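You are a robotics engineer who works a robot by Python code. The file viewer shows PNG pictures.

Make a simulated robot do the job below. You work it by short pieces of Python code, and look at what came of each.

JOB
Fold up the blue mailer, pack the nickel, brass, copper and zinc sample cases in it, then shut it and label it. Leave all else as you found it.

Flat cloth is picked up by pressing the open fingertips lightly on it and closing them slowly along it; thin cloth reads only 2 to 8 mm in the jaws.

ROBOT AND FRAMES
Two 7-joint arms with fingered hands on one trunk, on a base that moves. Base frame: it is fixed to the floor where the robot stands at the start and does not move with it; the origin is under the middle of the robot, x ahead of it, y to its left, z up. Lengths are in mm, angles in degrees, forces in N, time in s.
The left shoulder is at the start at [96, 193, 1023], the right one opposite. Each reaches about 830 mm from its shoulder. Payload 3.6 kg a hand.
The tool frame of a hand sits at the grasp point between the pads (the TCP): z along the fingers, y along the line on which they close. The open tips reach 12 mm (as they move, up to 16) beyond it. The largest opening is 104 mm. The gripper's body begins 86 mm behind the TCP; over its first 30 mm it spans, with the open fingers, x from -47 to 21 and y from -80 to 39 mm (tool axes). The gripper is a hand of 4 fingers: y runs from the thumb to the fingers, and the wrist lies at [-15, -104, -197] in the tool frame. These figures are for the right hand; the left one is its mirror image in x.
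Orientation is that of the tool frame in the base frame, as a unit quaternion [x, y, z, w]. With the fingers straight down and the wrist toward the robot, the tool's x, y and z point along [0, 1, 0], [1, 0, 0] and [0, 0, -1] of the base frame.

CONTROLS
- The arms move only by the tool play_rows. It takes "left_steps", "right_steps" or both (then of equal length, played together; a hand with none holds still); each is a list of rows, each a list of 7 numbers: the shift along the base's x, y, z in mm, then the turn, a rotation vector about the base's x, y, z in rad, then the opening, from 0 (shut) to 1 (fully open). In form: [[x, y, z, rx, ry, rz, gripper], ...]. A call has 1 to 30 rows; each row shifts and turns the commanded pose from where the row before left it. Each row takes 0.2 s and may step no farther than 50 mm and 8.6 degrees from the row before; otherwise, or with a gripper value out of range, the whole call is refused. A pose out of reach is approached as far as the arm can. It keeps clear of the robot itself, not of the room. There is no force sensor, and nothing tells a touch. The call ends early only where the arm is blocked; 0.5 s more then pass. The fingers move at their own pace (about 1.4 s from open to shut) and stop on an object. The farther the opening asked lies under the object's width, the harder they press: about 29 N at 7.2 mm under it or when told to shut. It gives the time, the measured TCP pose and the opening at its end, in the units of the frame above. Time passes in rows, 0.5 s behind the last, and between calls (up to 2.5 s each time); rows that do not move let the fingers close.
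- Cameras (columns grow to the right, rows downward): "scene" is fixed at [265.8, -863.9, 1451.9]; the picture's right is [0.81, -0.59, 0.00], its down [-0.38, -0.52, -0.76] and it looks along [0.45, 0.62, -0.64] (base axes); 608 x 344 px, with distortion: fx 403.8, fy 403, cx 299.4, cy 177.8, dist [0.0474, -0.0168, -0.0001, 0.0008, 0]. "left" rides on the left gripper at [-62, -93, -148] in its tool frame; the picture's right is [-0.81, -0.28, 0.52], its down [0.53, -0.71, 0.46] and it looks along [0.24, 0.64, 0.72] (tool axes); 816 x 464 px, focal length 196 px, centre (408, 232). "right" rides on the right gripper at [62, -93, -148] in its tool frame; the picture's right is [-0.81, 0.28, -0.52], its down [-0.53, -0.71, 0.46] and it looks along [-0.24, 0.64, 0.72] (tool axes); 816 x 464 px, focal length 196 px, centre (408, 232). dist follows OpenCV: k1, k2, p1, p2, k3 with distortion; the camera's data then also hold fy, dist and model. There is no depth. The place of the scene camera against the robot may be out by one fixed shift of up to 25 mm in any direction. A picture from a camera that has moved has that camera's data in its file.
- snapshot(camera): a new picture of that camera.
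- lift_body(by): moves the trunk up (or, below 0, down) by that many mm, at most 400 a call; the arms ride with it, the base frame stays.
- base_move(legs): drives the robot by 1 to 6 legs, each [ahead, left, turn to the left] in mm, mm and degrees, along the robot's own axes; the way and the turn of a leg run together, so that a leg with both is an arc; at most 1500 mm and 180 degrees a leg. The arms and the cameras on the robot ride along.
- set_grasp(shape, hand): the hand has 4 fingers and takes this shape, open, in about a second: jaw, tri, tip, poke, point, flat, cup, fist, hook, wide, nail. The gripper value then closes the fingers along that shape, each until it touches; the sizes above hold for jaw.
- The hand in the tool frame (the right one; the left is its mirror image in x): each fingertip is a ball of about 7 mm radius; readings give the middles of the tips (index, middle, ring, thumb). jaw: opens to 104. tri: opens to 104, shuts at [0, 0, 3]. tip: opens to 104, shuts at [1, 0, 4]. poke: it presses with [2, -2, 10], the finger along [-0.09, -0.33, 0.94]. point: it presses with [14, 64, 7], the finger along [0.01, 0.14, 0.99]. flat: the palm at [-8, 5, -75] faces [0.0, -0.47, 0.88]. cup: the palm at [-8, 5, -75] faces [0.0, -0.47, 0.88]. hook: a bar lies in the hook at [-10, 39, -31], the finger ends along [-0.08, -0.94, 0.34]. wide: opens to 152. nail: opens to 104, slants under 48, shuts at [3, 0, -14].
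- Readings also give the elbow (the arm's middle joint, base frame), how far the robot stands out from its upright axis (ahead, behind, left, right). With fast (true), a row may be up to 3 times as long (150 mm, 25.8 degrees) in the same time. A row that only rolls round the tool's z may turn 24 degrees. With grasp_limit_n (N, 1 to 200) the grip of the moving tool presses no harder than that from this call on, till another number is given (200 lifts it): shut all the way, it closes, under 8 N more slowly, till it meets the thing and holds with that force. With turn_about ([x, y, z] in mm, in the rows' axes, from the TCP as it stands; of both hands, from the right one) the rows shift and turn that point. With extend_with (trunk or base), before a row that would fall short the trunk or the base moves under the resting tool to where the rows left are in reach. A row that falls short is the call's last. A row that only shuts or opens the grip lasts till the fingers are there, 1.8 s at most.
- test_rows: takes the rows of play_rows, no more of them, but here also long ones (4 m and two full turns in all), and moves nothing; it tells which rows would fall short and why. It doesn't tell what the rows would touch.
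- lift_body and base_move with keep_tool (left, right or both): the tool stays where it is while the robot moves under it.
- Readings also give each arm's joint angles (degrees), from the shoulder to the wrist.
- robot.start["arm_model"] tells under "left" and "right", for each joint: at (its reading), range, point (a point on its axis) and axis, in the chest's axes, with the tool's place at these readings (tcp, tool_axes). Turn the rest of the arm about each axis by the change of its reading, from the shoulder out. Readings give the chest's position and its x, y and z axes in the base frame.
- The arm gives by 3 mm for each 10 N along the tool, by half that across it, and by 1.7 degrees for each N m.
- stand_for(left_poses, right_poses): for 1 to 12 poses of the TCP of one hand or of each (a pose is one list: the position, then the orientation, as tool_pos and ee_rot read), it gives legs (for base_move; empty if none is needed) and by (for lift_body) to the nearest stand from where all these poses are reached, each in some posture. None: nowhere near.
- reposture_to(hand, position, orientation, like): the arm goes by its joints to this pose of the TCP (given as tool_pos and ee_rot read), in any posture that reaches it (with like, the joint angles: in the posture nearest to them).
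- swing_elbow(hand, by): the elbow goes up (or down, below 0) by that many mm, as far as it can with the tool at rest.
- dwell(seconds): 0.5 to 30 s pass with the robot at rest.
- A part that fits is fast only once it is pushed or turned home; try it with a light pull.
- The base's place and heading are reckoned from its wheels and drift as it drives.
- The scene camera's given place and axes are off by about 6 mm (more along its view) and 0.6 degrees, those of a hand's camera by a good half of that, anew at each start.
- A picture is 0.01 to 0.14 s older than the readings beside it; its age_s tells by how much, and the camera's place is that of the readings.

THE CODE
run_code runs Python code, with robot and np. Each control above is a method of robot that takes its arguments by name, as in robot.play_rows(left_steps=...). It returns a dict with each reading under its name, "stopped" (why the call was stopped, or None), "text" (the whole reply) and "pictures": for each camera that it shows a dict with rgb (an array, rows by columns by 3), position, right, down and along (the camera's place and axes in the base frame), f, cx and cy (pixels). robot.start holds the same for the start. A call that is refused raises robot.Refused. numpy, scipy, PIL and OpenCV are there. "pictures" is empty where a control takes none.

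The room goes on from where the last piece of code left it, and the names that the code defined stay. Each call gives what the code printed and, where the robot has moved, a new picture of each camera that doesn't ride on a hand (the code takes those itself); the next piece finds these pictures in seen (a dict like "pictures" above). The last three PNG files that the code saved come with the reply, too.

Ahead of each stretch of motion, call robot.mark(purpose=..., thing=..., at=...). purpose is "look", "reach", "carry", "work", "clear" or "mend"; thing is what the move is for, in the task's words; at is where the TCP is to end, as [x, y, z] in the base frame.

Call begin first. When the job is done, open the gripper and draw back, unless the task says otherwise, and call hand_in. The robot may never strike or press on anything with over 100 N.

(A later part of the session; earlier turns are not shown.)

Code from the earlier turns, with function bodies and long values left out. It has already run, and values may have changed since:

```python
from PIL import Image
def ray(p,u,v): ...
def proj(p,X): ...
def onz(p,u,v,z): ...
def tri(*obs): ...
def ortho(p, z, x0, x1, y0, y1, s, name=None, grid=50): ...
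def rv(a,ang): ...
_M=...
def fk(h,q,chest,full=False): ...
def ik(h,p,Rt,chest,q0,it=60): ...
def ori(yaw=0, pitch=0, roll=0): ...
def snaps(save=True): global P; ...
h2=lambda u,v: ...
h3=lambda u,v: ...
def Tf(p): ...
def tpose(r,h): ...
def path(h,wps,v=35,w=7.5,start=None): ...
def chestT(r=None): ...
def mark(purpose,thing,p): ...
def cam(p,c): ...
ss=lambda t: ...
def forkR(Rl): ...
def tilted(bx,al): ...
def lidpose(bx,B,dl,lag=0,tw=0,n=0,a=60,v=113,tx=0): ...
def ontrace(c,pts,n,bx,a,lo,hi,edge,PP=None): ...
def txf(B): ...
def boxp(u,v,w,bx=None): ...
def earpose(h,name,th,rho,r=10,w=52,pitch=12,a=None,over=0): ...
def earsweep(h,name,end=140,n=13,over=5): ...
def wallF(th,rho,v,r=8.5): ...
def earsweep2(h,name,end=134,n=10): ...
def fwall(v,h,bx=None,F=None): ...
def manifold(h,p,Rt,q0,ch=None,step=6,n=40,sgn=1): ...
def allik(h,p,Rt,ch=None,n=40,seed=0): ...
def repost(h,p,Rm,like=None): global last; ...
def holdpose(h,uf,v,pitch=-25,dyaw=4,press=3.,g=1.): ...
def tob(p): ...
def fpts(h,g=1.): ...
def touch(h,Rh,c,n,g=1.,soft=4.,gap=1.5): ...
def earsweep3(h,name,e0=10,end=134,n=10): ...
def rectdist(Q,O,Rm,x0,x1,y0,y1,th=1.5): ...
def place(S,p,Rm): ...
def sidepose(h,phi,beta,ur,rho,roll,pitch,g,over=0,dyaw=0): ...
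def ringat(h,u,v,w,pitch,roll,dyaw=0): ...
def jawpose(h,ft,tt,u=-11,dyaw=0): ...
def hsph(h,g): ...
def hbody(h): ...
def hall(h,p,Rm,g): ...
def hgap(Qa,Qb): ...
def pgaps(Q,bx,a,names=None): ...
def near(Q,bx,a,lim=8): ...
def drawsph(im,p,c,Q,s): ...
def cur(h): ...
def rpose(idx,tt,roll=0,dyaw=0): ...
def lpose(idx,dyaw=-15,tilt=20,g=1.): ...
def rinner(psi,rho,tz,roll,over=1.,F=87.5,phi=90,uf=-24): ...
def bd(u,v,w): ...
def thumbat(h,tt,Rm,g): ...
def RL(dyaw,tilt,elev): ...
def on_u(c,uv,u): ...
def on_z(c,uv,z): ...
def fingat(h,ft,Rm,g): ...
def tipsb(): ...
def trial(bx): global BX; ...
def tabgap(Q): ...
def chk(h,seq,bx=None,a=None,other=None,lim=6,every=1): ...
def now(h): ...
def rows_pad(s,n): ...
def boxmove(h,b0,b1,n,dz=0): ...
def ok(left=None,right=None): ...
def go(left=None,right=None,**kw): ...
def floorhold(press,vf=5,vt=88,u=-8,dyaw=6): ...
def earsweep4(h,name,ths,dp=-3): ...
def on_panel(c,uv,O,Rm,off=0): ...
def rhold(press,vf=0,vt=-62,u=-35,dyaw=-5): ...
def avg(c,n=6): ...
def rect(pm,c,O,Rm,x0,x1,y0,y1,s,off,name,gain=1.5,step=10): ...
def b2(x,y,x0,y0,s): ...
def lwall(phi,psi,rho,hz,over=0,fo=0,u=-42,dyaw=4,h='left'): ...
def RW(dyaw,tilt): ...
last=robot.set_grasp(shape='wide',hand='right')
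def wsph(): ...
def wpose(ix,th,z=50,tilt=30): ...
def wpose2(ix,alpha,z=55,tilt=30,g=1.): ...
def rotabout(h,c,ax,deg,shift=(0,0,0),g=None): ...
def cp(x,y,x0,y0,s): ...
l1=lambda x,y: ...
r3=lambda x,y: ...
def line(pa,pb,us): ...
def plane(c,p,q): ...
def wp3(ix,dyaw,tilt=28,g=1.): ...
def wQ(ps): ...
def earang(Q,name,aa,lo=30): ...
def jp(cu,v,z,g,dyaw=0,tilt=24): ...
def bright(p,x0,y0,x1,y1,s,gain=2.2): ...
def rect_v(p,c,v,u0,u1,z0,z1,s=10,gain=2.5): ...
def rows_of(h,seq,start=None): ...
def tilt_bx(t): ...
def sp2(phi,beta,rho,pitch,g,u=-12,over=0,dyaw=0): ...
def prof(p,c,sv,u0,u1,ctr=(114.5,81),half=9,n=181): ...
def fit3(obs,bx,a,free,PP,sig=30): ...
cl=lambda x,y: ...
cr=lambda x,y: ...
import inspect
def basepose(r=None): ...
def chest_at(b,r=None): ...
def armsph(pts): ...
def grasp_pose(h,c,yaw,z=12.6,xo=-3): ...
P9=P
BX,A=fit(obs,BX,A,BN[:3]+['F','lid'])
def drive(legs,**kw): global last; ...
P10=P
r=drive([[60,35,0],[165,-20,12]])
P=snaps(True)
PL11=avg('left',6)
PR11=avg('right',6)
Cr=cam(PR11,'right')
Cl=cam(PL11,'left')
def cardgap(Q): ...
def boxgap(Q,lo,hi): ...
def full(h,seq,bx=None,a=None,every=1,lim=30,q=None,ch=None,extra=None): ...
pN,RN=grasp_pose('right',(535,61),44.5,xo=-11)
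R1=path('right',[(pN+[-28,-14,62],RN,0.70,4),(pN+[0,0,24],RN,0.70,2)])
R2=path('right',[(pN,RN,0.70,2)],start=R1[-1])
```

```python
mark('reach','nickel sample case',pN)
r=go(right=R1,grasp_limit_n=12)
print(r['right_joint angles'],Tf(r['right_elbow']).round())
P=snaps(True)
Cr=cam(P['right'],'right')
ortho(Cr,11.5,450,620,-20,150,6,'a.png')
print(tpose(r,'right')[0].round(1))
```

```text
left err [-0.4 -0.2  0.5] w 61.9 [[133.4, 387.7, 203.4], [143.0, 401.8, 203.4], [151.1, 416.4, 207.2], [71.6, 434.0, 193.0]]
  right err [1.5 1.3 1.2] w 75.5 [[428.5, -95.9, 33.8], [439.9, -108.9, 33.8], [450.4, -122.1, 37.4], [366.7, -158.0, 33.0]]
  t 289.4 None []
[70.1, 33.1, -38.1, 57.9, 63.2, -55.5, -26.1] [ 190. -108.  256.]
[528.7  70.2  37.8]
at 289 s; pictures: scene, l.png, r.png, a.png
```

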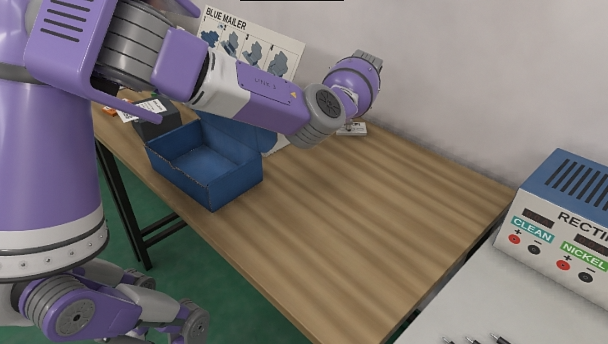

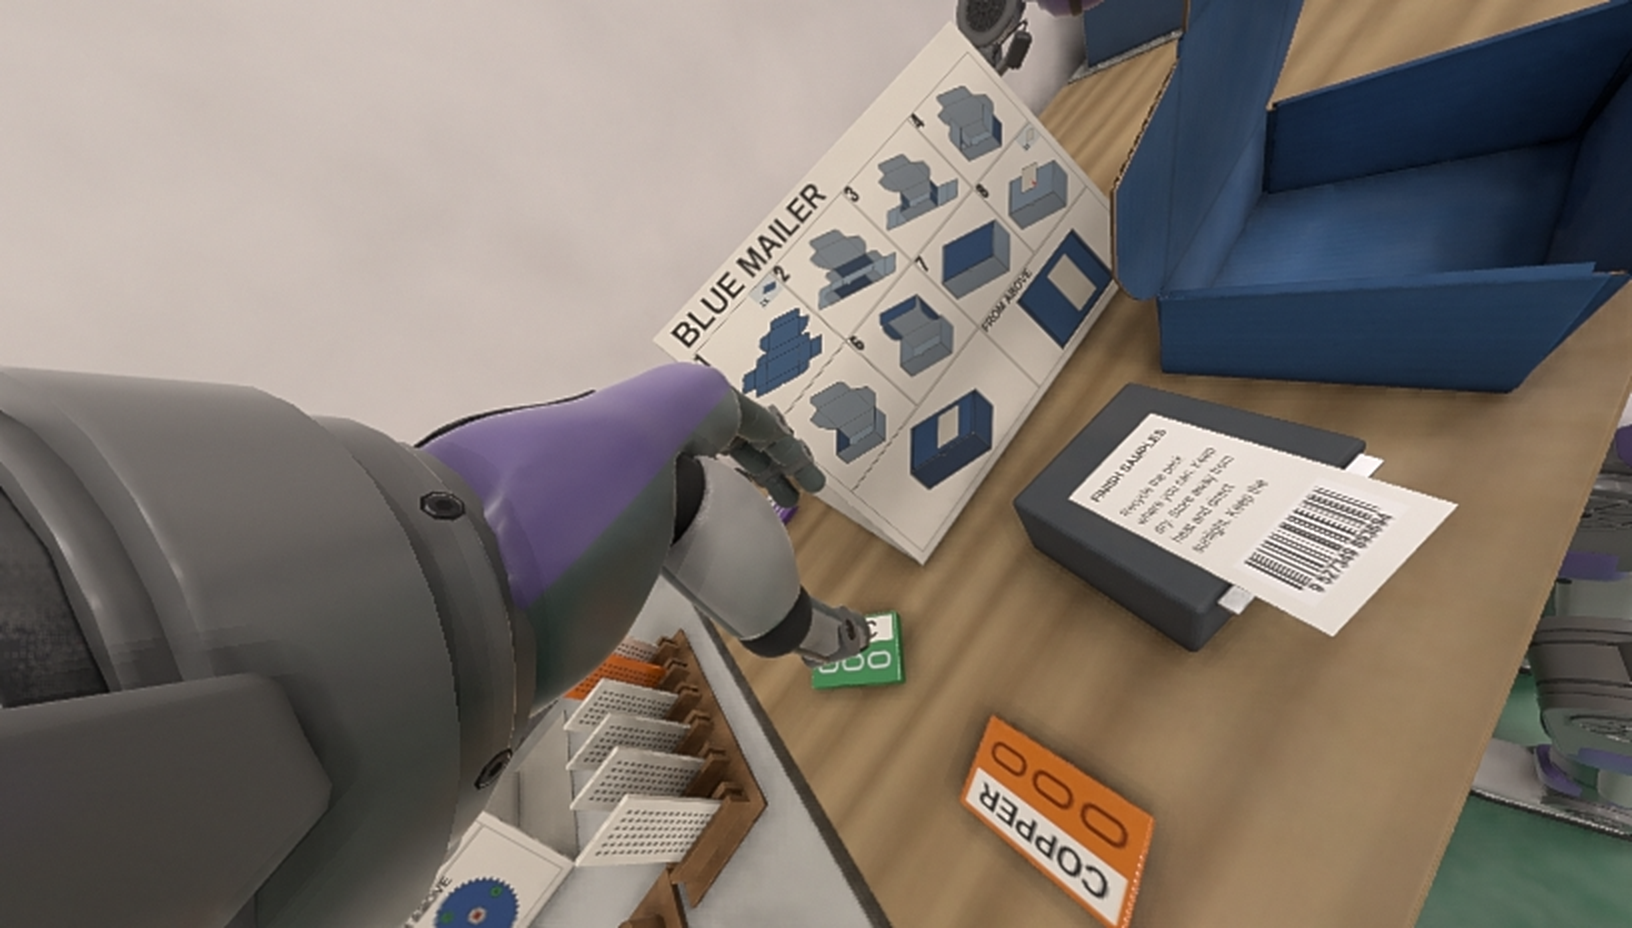

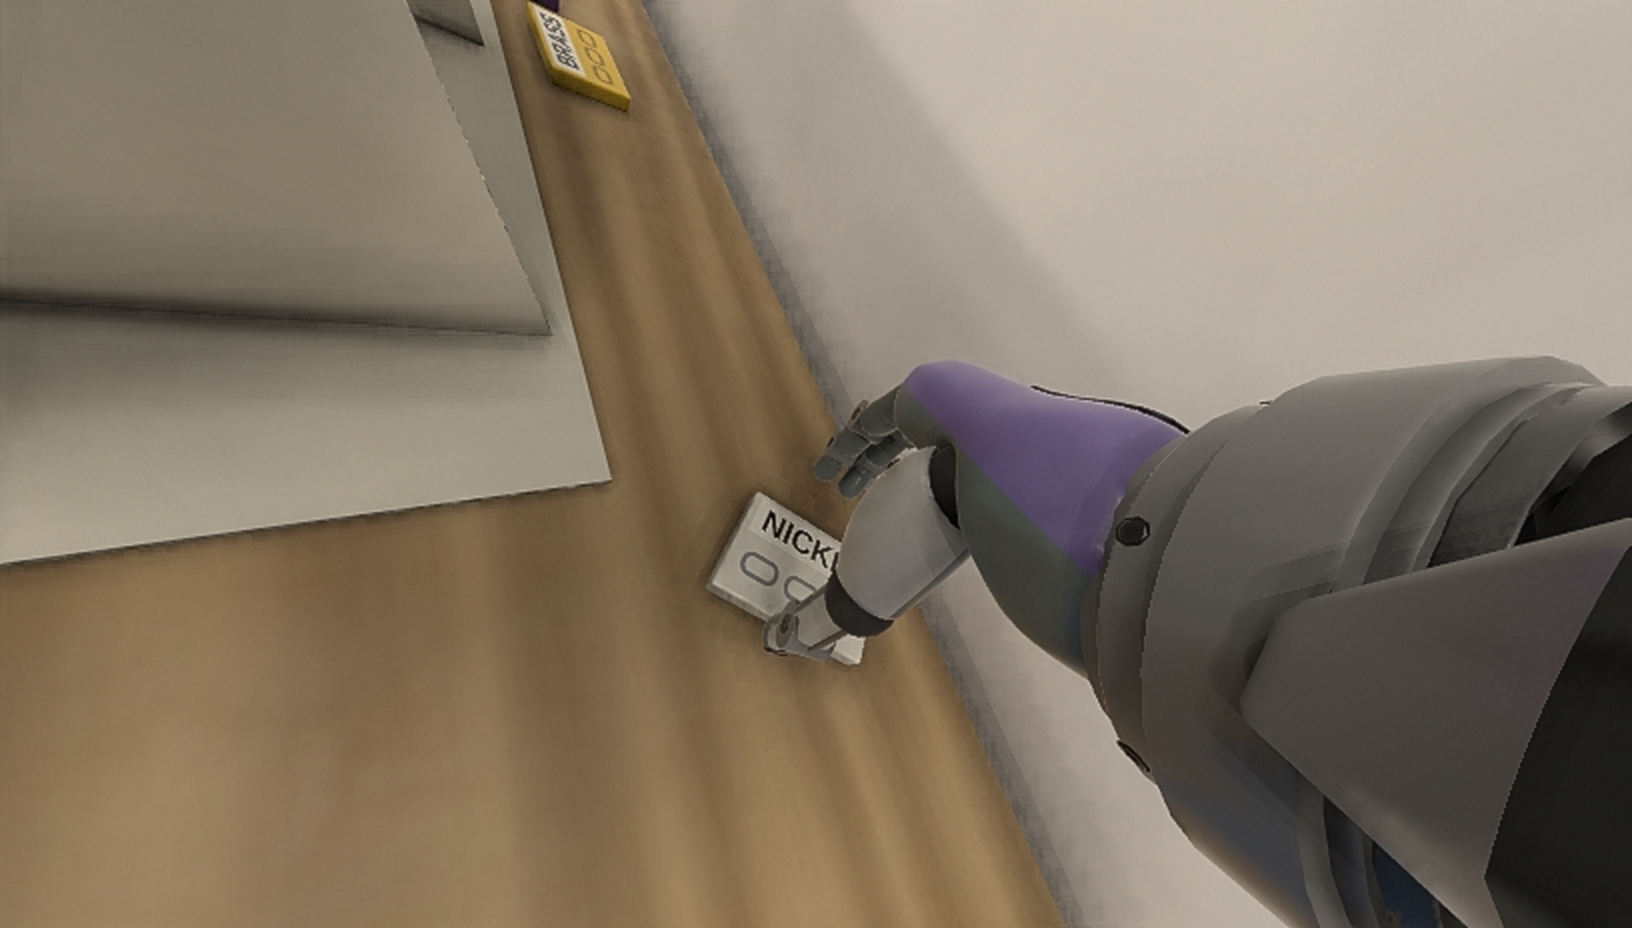

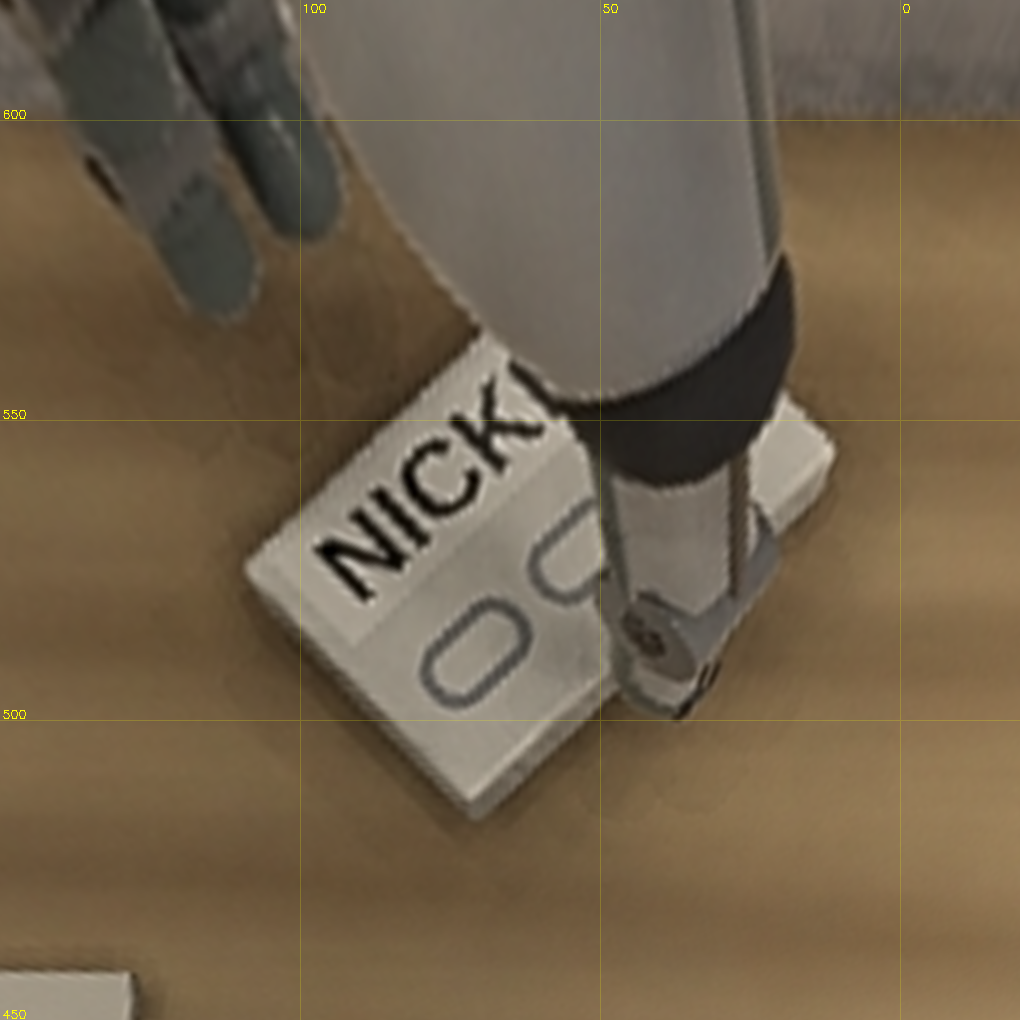

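```python
PR12=avg('right',8); Cr=cam(PR12,'right')
Image.fromarray(np.asarray(bright(PR12,195,0,345,75,11,1.2))).save('a.png')
ortho(Cr,11.5,430,630,280,620,5,'b.png')
for nm,uv in dict(foot=(612,481),prop1=(552,336),prop2=(483,44),propedge=(0,300)).items(): print(nm,onz(Cr,*h2(*uv),2.5).round(1))
print(Cr['position'].round())
print(_M['right']['rg'],_M['left']['rg'])
```

```text
foot [460.  131.4   2.5]
prop1 [450.4 215.    2.5]
prop2 [452.1 467.    2.5]
propedge [315.9 215.8   2.5]
[419.  52. 187.]
[[ -66.  170.]
 [ -23.  147.]
 [-147.  147.]
 [   2.  144.]
 [-164.  164.]
 [-115.  115.]
 [-172.  172.]] [[ -66.  170.]
 [ -23.  147.]
 [-147.  147.]
 [   2.  144.]
 [-164.  164.]
 [-115.  115.]
 [-172.  172.]]
at 289 s; pictures: a.png, b.png
```

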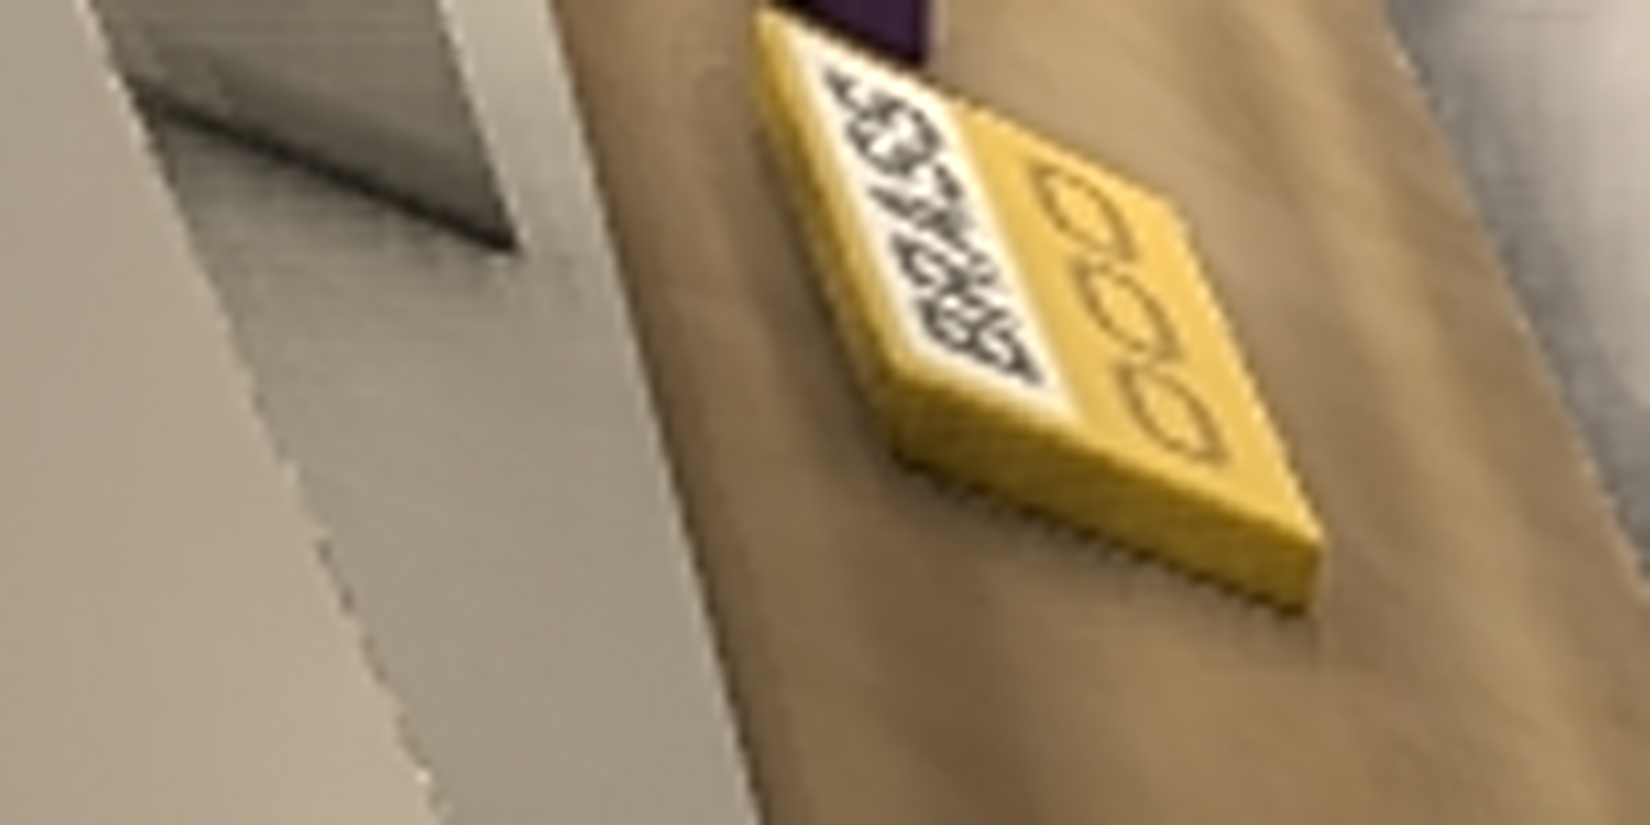

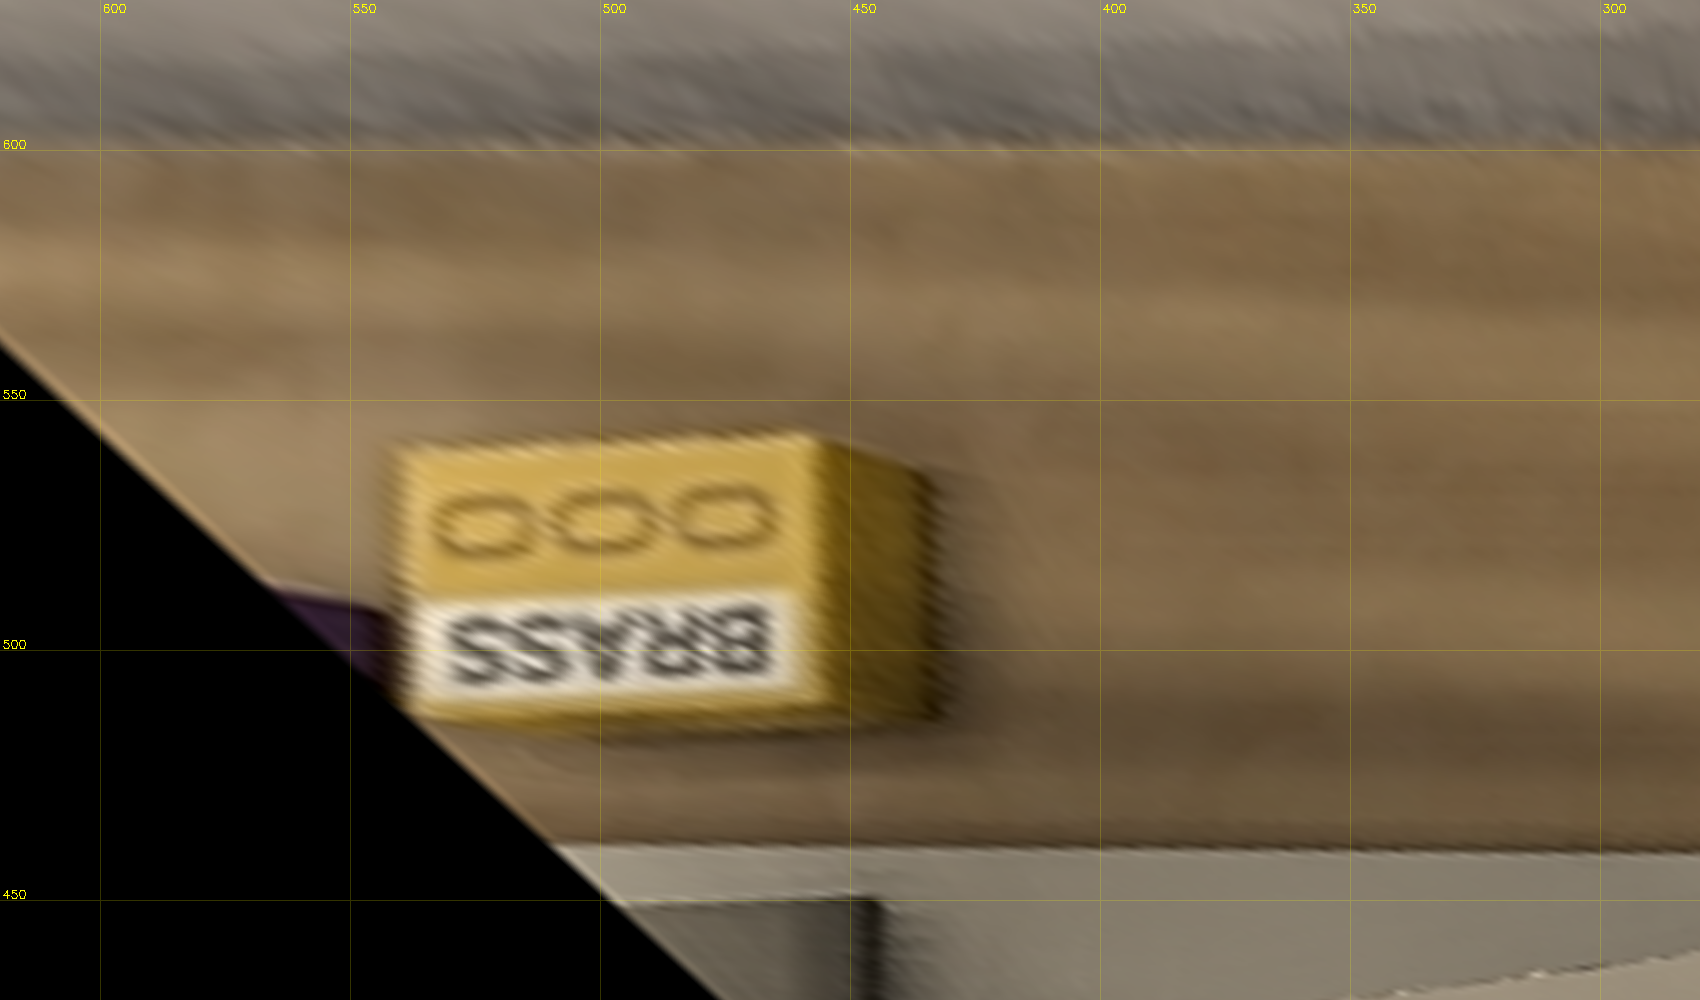

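```python
pg=pN+[-1.2,-1.6,-1.0]
mark('reach','nickel sample case',pg)
r=go(right=path('right',[(pg,RN,0.70,2),(pg,RN,0.40,1)]),grasp_limit_n=12)
print(tpose(r,'right')[0].round(1),[ (tpose(r,'right')[0]+tpose(r,'right')[1]@np.array(t)).round(1).tolist() for t in r['right_fingertips']])
P=snaps(True)
```

```text
left err [-0.2 -0.1  0.3] w 61.9 [[133.6, 387.9, 203.2], [143.1, 402.0, 203.1], [151.3, 416.6, 206.9], [71.7, 434.1, 192.8]]
  right err [ 1.3 -0.1  1.9] w 47.5 [[415.9, -107.6, 9.9], [427.8, -120.6, 9.7], [438.3, -132.9, 13.8], [370.5, -154.4, 10.4]]
  t 291.6 None []
[527.4  67.2  13.5] [[543.8, 92.2, 9.9], [556.4, 79.9, 9.7], [567.6, 68.2, 13.8], [501.2, 42.8, 10.4]]
at 292 s; pictures: scene, s.png, l.png, r.png
```

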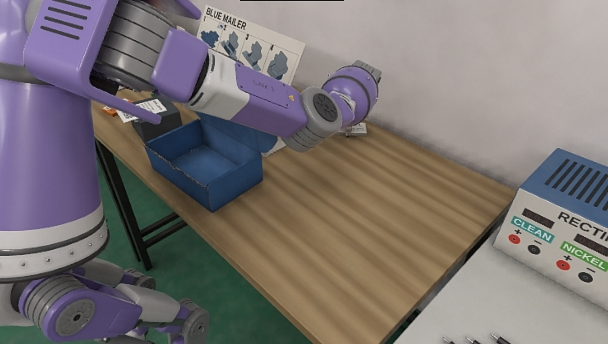

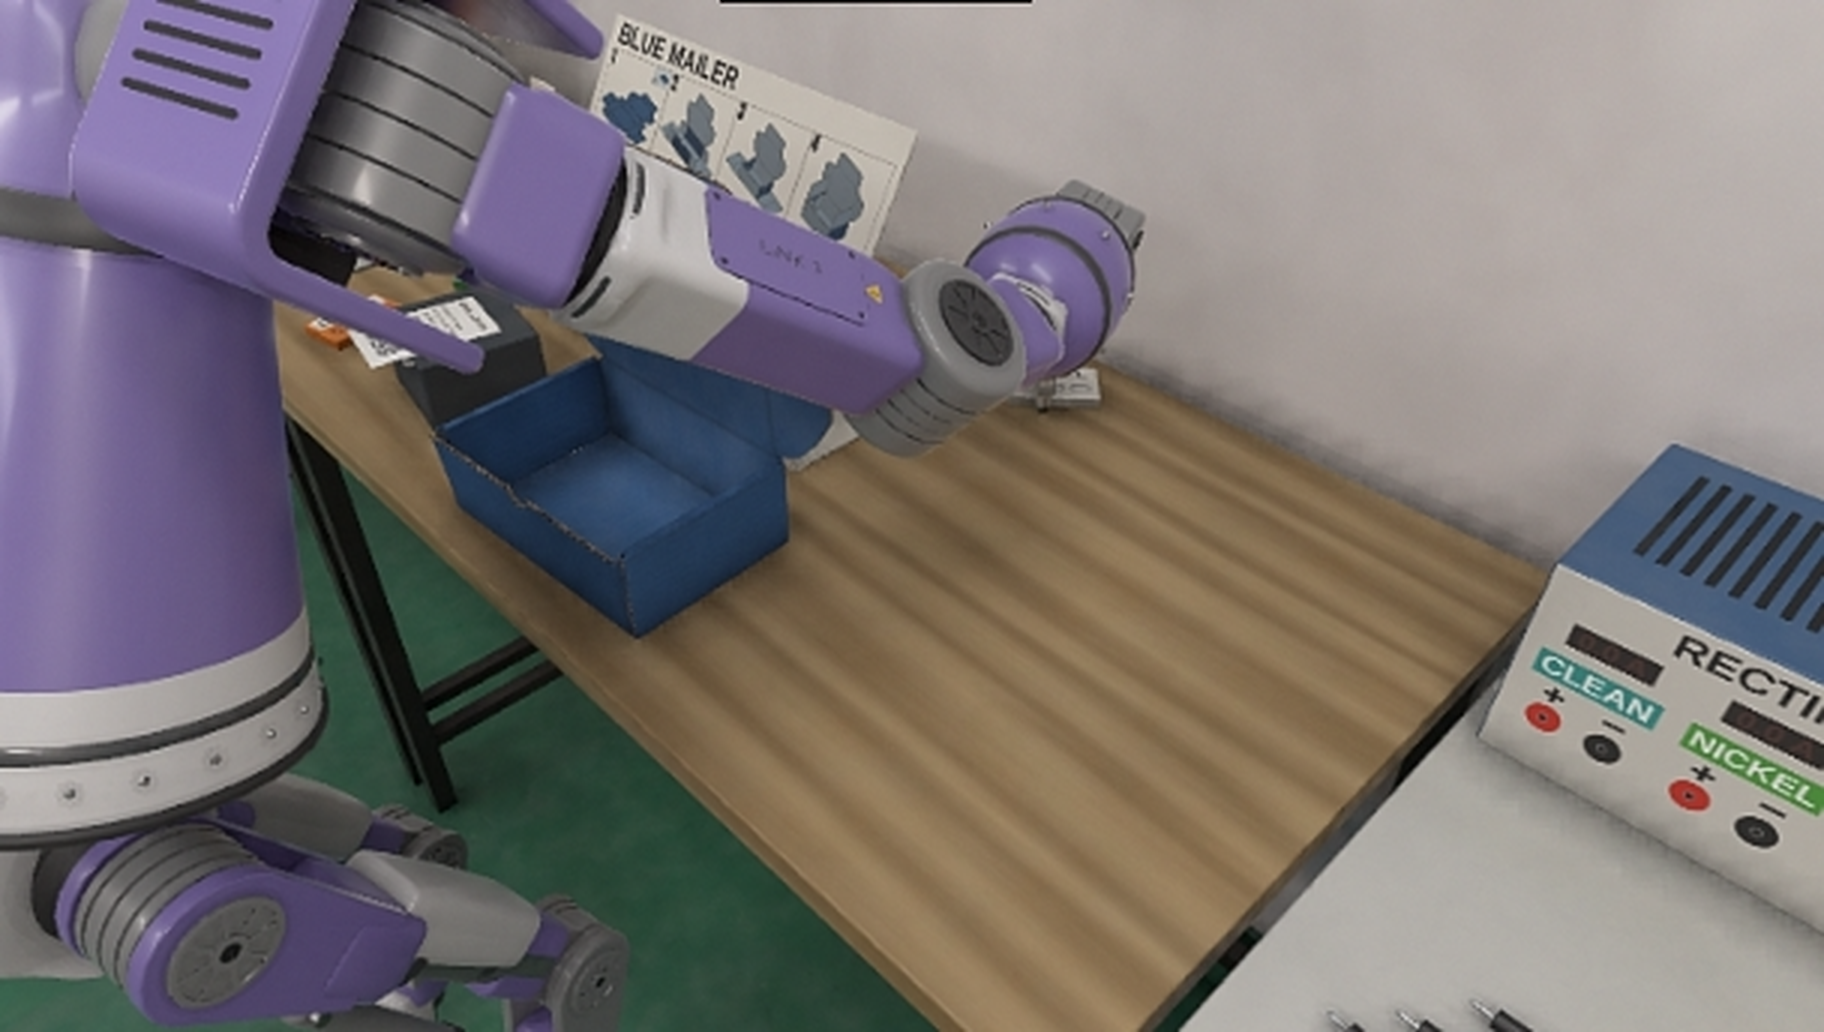

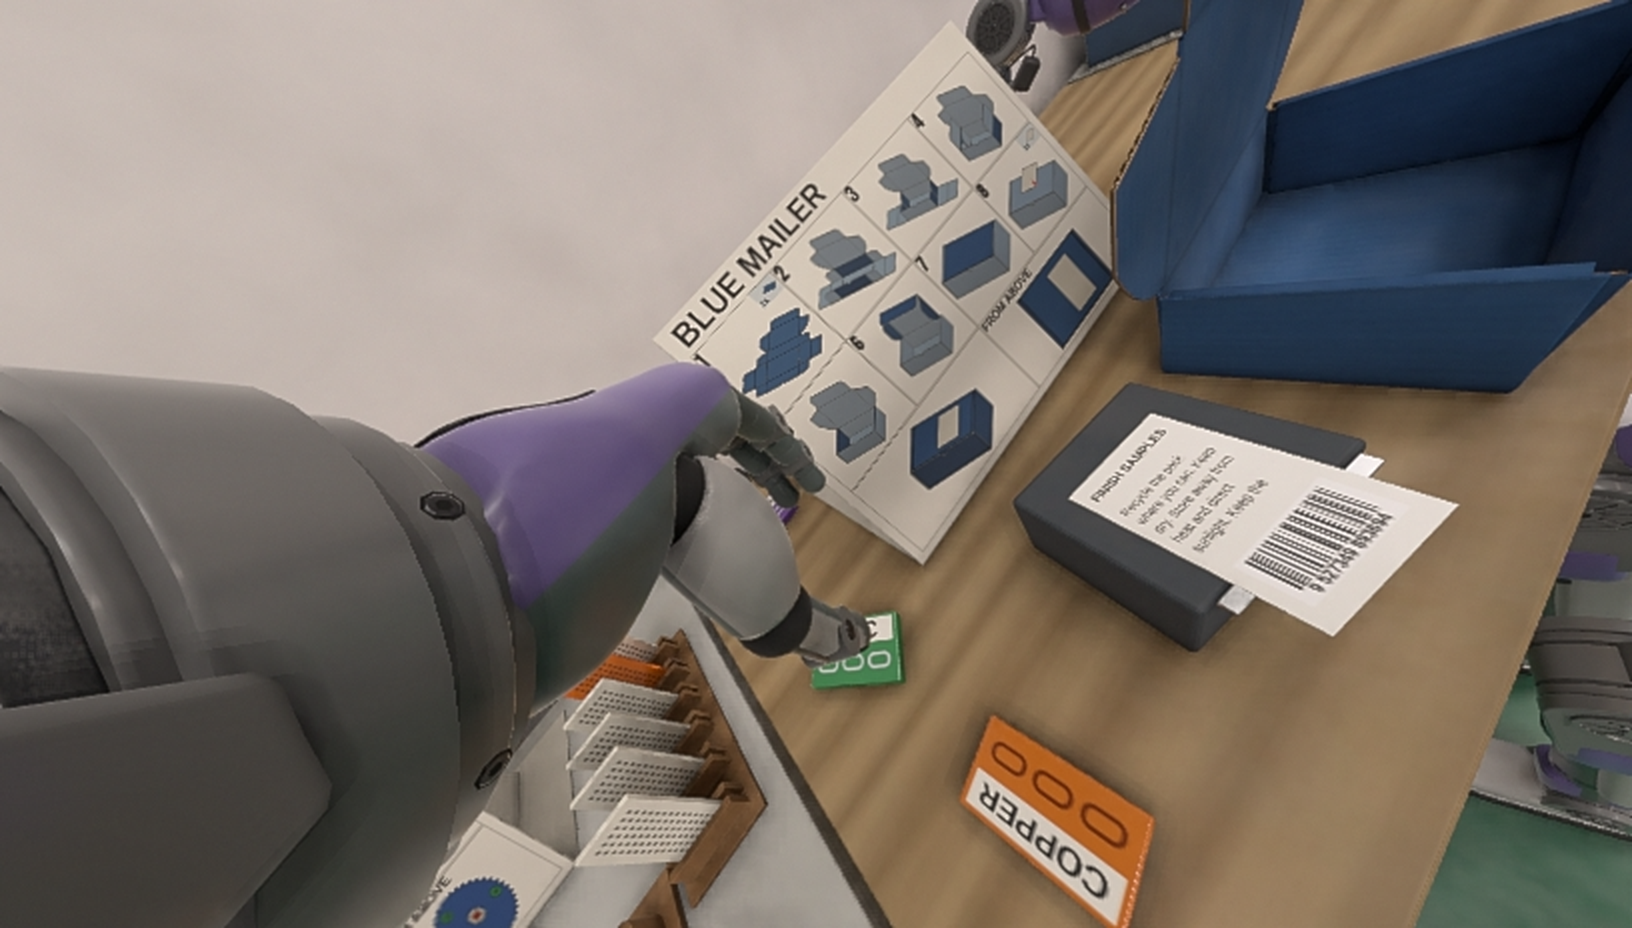

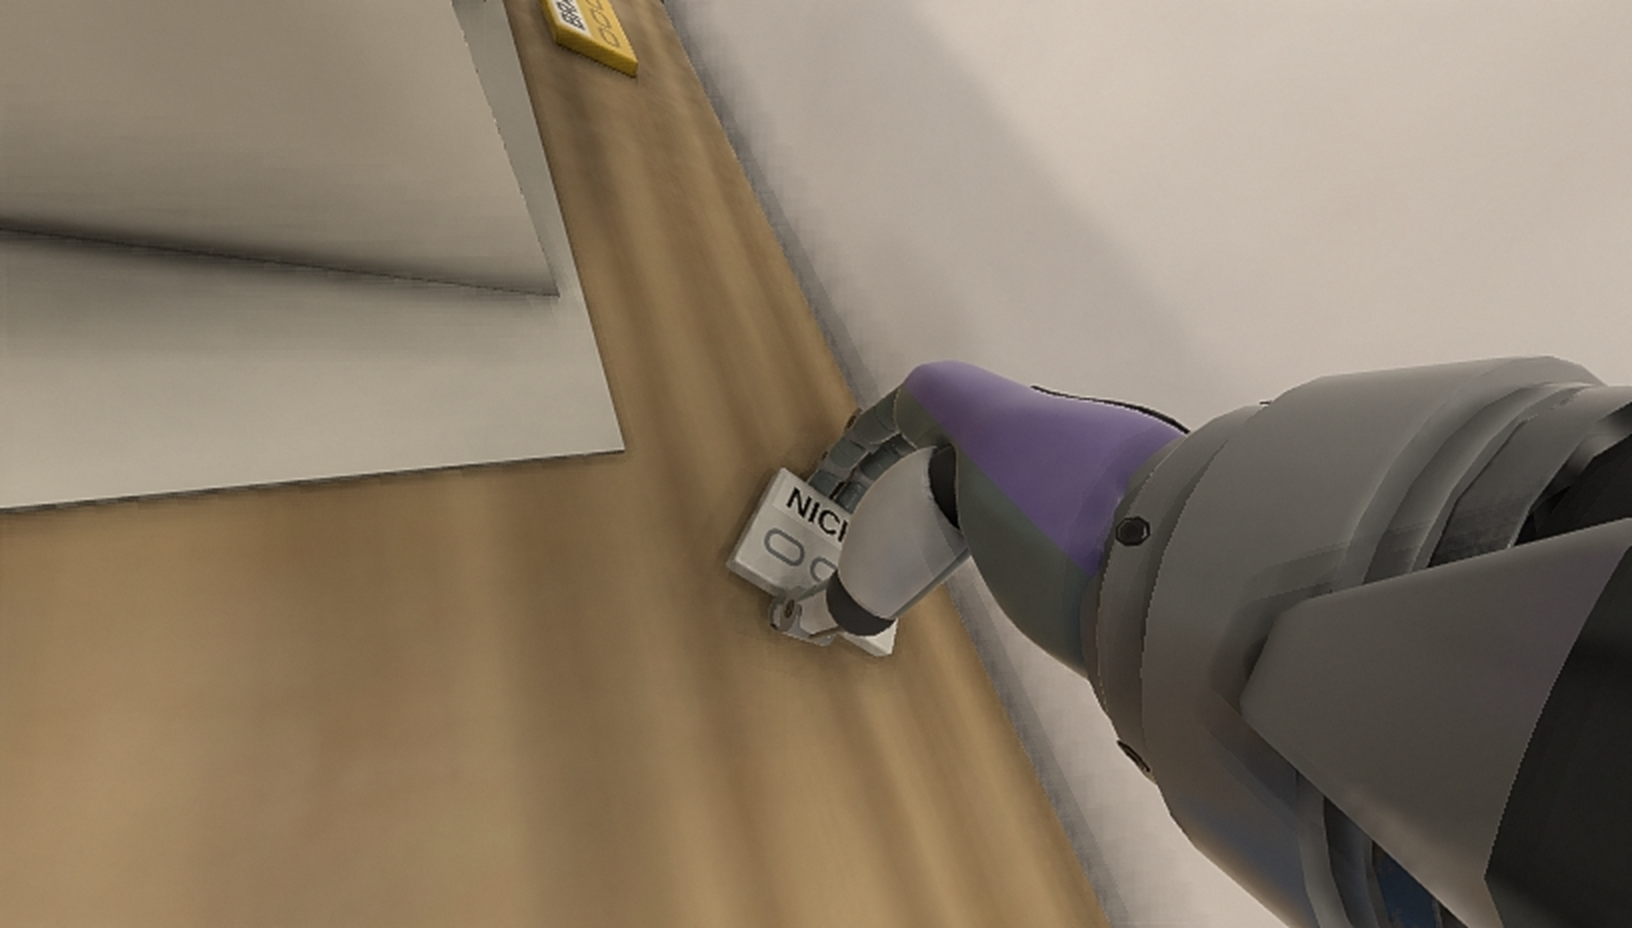

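```python
Cl=cam(PL11,'left'); Cs=cam(P9['scene'],'scene')
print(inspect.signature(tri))
for nm,uv in dict(ncardBR=(574,864),rackFR=(766,803),rackBR=(682,630)).items(): print(nm,onz(Cl,*h2(*uv),3).round())
def tri2(obs):
    Am=np.zeros((3,3));b=np.zeros(3)
    for C,uv in obs:
        o,d=ray(C,*uv); d=d/np.linalg.norm(d); M=np.eye(3)-np.outer(d,d); Am+=M; b+=M@o
    X=np.linalg.solve(Am,b); return X,[round(float(np.linalg.norm(proj(C,X)[0]-uv)),1) for C,uv in obs]
print('tag top',tri2([(Cl,h2(576,864)),(Cs,h3(405,122))]),tri2([(Cl,h2(625,796)),(Cs,h3(405,122))]))
for nm,uv in dict(ncardBL=(297,75),pencil=(372,195),rack1=(425,232),rack2=(565,188)).items(): print(nm,onz(Cs,*h3(*uv),1).round())
print('card TL',tri2([(Cl,h2(653,340)),(Cs,h3(617,14))]),'TR',tri2([(Cl,h2(950,22)),(Cs,h3(917,132))]))
RB=ori(-88); pB=np.array([515,498,12.0])-RB@[3,0,0]
for b in [(-135,470,-25),(-140,480,-30),(-150,490,-35),(-120,450,-25)]:
    ch=chest_at(b); print('base',b,'leg dist',round(np.hypot(b[0]-46,b[1]-699)))
    for q,mg,el in allik('left',pB,RB,ch,n=25)[:4]:
        pts=fk('left',q,ch,True)[2]; print('   ',q.round().astype(int).tolist(),'mg',round(mg),'sh',pts[1].round(),'el',el.round(),'wr',pts[5].round(),'d',round(np.linalg.norm(pts[5]-pts[1])),'card',cardgap(armsph(pts)))
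print('hand card',cardgap(hall('left',pB,RB,1.0)),'wall',607-(hall('left',pB,RB,1.0)@[1,0,0,1]).max())
```

```text
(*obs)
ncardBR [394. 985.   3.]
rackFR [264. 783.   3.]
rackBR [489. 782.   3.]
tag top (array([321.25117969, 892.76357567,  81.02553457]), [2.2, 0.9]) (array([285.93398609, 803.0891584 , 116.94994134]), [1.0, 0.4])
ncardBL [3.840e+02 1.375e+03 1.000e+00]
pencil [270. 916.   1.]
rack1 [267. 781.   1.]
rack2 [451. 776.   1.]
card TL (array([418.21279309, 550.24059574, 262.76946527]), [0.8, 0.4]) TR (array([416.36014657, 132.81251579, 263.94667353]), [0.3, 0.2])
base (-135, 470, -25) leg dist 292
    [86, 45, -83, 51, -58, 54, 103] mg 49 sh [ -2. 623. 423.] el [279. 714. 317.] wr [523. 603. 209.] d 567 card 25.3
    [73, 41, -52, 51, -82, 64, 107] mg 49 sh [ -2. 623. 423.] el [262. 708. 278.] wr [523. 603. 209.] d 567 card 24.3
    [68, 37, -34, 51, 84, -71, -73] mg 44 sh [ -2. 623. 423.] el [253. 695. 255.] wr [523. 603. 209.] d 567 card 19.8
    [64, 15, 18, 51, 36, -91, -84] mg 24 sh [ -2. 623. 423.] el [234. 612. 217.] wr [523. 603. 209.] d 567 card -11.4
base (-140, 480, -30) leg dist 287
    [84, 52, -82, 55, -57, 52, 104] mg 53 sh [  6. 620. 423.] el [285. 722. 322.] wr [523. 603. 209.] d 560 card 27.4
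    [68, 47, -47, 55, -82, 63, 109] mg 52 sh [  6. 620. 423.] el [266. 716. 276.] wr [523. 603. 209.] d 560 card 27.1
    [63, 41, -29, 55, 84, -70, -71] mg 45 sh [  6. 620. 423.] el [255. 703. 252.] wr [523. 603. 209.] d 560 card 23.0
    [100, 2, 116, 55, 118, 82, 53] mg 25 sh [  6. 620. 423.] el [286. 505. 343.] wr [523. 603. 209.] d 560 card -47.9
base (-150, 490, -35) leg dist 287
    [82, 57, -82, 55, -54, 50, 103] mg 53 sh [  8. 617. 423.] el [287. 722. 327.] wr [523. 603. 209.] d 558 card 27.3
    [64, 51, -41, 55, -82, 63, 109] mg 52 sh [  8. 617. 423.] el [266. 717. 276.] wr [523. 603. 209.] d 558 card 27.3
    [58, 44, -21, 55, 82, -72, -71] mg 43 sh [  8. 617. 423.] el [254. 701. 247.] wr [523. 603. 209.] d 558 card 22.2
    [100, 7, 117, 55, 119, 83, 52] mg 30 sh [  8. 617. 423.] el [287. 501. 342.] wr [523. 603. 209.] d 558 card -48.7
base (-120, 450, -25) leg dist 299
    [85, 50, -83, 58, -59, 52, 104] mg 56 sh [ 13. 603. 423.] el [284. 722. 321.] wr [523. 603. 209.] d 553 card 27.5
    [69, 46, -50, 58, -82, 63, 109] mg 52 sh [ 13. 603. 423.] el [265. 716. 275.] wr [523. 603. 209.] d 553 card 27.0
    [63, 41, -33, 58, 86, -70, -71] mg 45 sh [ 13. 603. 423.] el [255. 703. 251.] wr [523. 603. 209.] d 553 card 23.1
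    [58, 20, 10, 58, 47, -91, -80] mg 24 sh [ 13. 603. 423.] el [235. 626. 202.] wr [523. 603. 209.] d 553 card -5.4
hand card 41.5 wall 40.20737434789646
at 292 s; pictures: none, as the robot has not moved
```

```python
mark('carry','nickel sample case',boxp(-5,-50,17))
r=go(right=path('right',[(pg+[-4,-3,20],RN,0.40,2)]))
p_=avg('right',3); Image.fromarray(np.asarray(bright(p_,340,200,480,350,7,1.3))).save('a.png')
Cr=cam(p_,'right'); 
```

```text
left err [-0.3 -0.1  0.4] w 61.9 [[133.5, 387.8, 203.3], [143.0, 401.9, 203.2], [151.2, 416.5, 207.0], [71.6, 434.0, 192.9]]
  right err [0.  1.5 0.8] w 46.3 [[410.4, -108.8, 28.9], [422.3, -121.8, 28.6], [432.8, -134.1, 32.8], [365.1, -156.3, 28.6]]
  t 292.4 None []
at 292 s; pictures: scene, a.png
```

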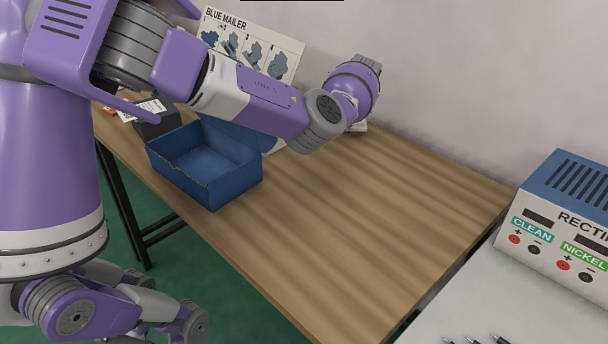

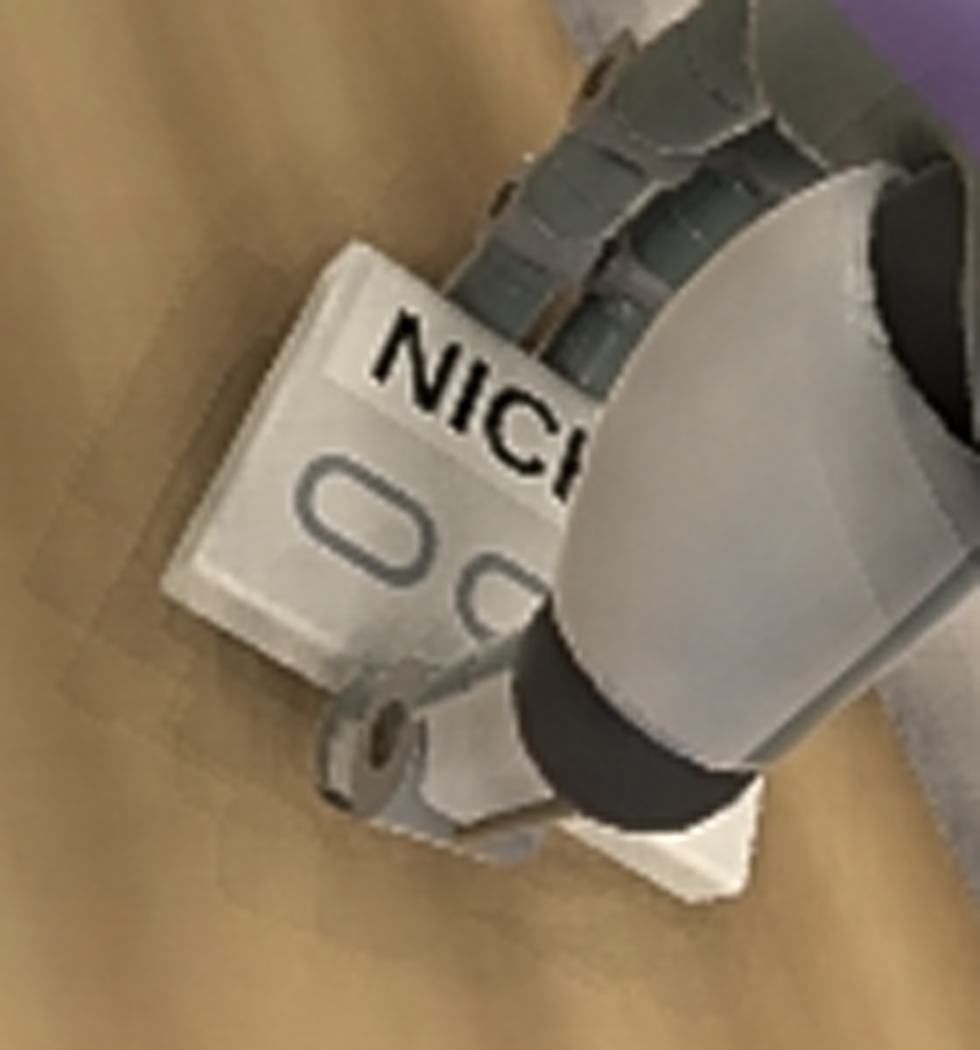

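```python
def casesph(xc=-11,along='x',z=5):
    S=[]
    for a in np.linspace(-37,37,5):
        for b in(-21,21): S.append([xc+a,b,z,7.5] if along=='x' else [xc+b,a,z,7.5])
    return np.array(S)
R1=path('right',[((480,35,80),ori(52),0.4,2),((410,-30,120),ori(70),0.4,3),((350,-85,135),ori(85),0.4,3)])
L1=path('left',[((116,750,192),ori(-30.5,4),0.9,8)])
q=full('right',R1,every=2,extra=casesph()); ql=full('left',L1,every=3)
b0=basepose(); bT=np.array([-140,462,-30.])
def leg_to(bT,b0=None):
    b0=basepose() if b0 is None else b0; th=bT[2]-b0[2]; d=rv([0,0,1],-b0[2]-th/2)@[bT[0]-b0[0],bT[1]-b0[1],0]
    k=1 if abs(th)<1e-3 else np.radians(th/2)/np.sin(np.radians(th/2)); return [d[0]*k,d[1]*k,th]
def along_leg(leg,f,b0):
    th=leg[2]*f; k=1 if abs(th)<1e-3 else np.sin(np.radians(th/2))/np.radians(th/2)
    d=rv([0,0,1],b0[2]+th/2)@[leg[0]*f*k,leg[1]*f*k,0]; return np.array([b0[0]+d[0],b0[1]+d[1],b0[2]+th])
def ridechk(leg,poses,extra={}):
    b0=basepose()
    for f in np.linspace(0,1,7)[1:]:
        b=along_leg(leg,f,b0); Rz=rv([0,0,1],b[2]-b0[2]); print('f',round(f,2),b.round())
        for h,(s,q) in poses.items():
            p=Rz@(s[0]-[b0[0],b0[1],0])+[b[0],b[1],0]; full(h,[(p,Rz@s[1],s[2])],q=q,ch=chest_at(b),extra=extra.get(h),lim=45)
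leg=leg_to(bT); print(leg)
ridechk(leg,{'right':(R1[-1],q),'left':(L1[-1],ql)},{'right':casesph()})
```

```text
r 0 [502, 51, 59] [66, 40, -37, 69, 67, -59, -26] e 0 0 mg 56 el [174, -144, 257] {}
   r 2 [457, 15, 97] [62, 51, -35, 82, 79, -64, -33] e 0 0 mg 51 el [149, -198, 278] {}
   r 4 [410, -30, 120] [57, 62, -32, 88, 93, -68, -47] e 0 0 mg 47 el [120, -241, 304] {}
   r 6 [369, -68, 132] [50, 70, -27, 91, 104, -71, -60] e 0 0 mg 44 el [93, -270, 329] {}
   r 7 [350, -85, 135] [46, 74, -25, 92, 108, -73, -67] e 0 0 mg 42 el [81, -280, 341] {}
   l 0 [192, 614, 200] [106, 89, -91, 106, -64, 45, 139] e 0 0 mg 33 el [-201, 672, 418] {}
   l 3 [159, 672, 196] [91, 92, -76, 97, -56, 51, 125] e 0 0 mg 47 el [-217, 669, 424] {}
   l 6 [127, 731, 193] [82, 93, -69, 86, -49, 59, 113] e 0 0 mg 54 el [-221, 669, 427] {}
   l 7 [116, 750, 192] [80, 93, -67, 81, -48, 62, 110] e 0 0 mg 53 el [-219, 669, 427] {}
[np.float64(-22.383756912267724), np.float64(309.4165847355945), np.float64(-44.55)]
f 0.17 [-172.  210.    7.]
   r 0 [301, -99, 135] [45, 73, -24, 92, 108, -73, -66] e 0 0 mg 42 el [8, -257, 339] {}
   l 0 [177, 759, 192] [78, 93, -65, 81, -48, 62, 110] e 0 0 mg 53 el [-166, 722, 427] {}
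f 0.33 [-179.  261.   -0.]
   r 0 [250, -106, 135] [45, 73, -24, 92, 108, -73, -66] e 0 0 mg 42 el [-60, -225, 339] {}
   l 0 [238, 761, 192] [78, 93, -65, 81, -48, 62, 110] e 0 0 mg 53 el [-107, 768, 427] {}
f 0.5 [-179.  313.   -8.]
   r 0 [199, -107, 135] [45, 73, -24, 92, 108, -73, -66] e 0 0 mg 42 el [-124, -185, 339] {}
   l 0 [299, 755, 192] [78, 93, -65, 81, -48, 62, 110] e 0 0 mg 53 el [-42, 807, 427] {}
f 0.67 [-173.  364.  -15.]
   r 0 [148, -101, 135] [45, 73, -24, 92, 108, -73, -66] e 0 0 mg 42 el [-183, -136, 339] {}
   l 0 [358, 740, 192] [78, 93, -65, 81, -48, 62, 110] e 0 0 mg 53 el [27, 836, 427] {}
f 0.83 [-159.  414.  -23.]
   r 0 [98, -88, 135] [45, 73, -24, 92, 108, -73, -66] e 0 0 mg 42 el [-234, -81, 339] {}
   l 0 [416, 719, 192] [78, 93, -65, 81, -48, 62, 110] e 0 0 mg 53 el [100, 856, 427] {}
f 1.0 [-140.  462.  -30.]
   r 0 [51, -70, 135] [45, 73, -24, 92, 108, -73, -66] e 0 0 mg 42 el [-278, -19, 339] {}
   l 0 [470, 689, 192] [78, 93, -65, 81, -48, 62, 110] e 0 0 mg 53 el [174, 867, 427] {}
at 292 s; pictures: none, as the robot has not moved
```

```python
mark('carry','nickel sample case',boxp(-5,-50,17))
r=go(left=L1,right=R1)
if not r['stopped'] and r['right_gripper_width']>44:
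    r=drive([leg]); print(r['right_gripper_width'],r['left_joint angles'],r['right_joint angles'])
P=snaps(True); P13=P
```

```text
left err [ 0.8  1.1 -2.5] w 94.7 [[69.4, 540.2, 189.6], [78.6, 553.7, 188.8], [88.2, 568.0, 193.5], [-17.6, 605.0, 183.3]]
  right err [0.3 0.5 1.1] w 46.3 [[210.4, -243.0, 132.5], [227.9, -245.1, 132.2], [243.9, -247.7, 136.3], [206.9, -308.6, 132.4]]
  t 294.5 None []
stopped None base [-143.6  459.6  -28.8] t 297.9 [('left', array([463.7, 695.2, 190.3])), ('right', array([ 56.7, -69.5, 135.2]))]
47.3 [111.8, 92.6, -97.3, 80.7, -50.4, 62.8, 110.5] [43.6, 71.6, -20.8, 92.4, 106.0, -74.9, -65.5]
at 298 s; pictures: scene, s.png, l.png, r.png
```

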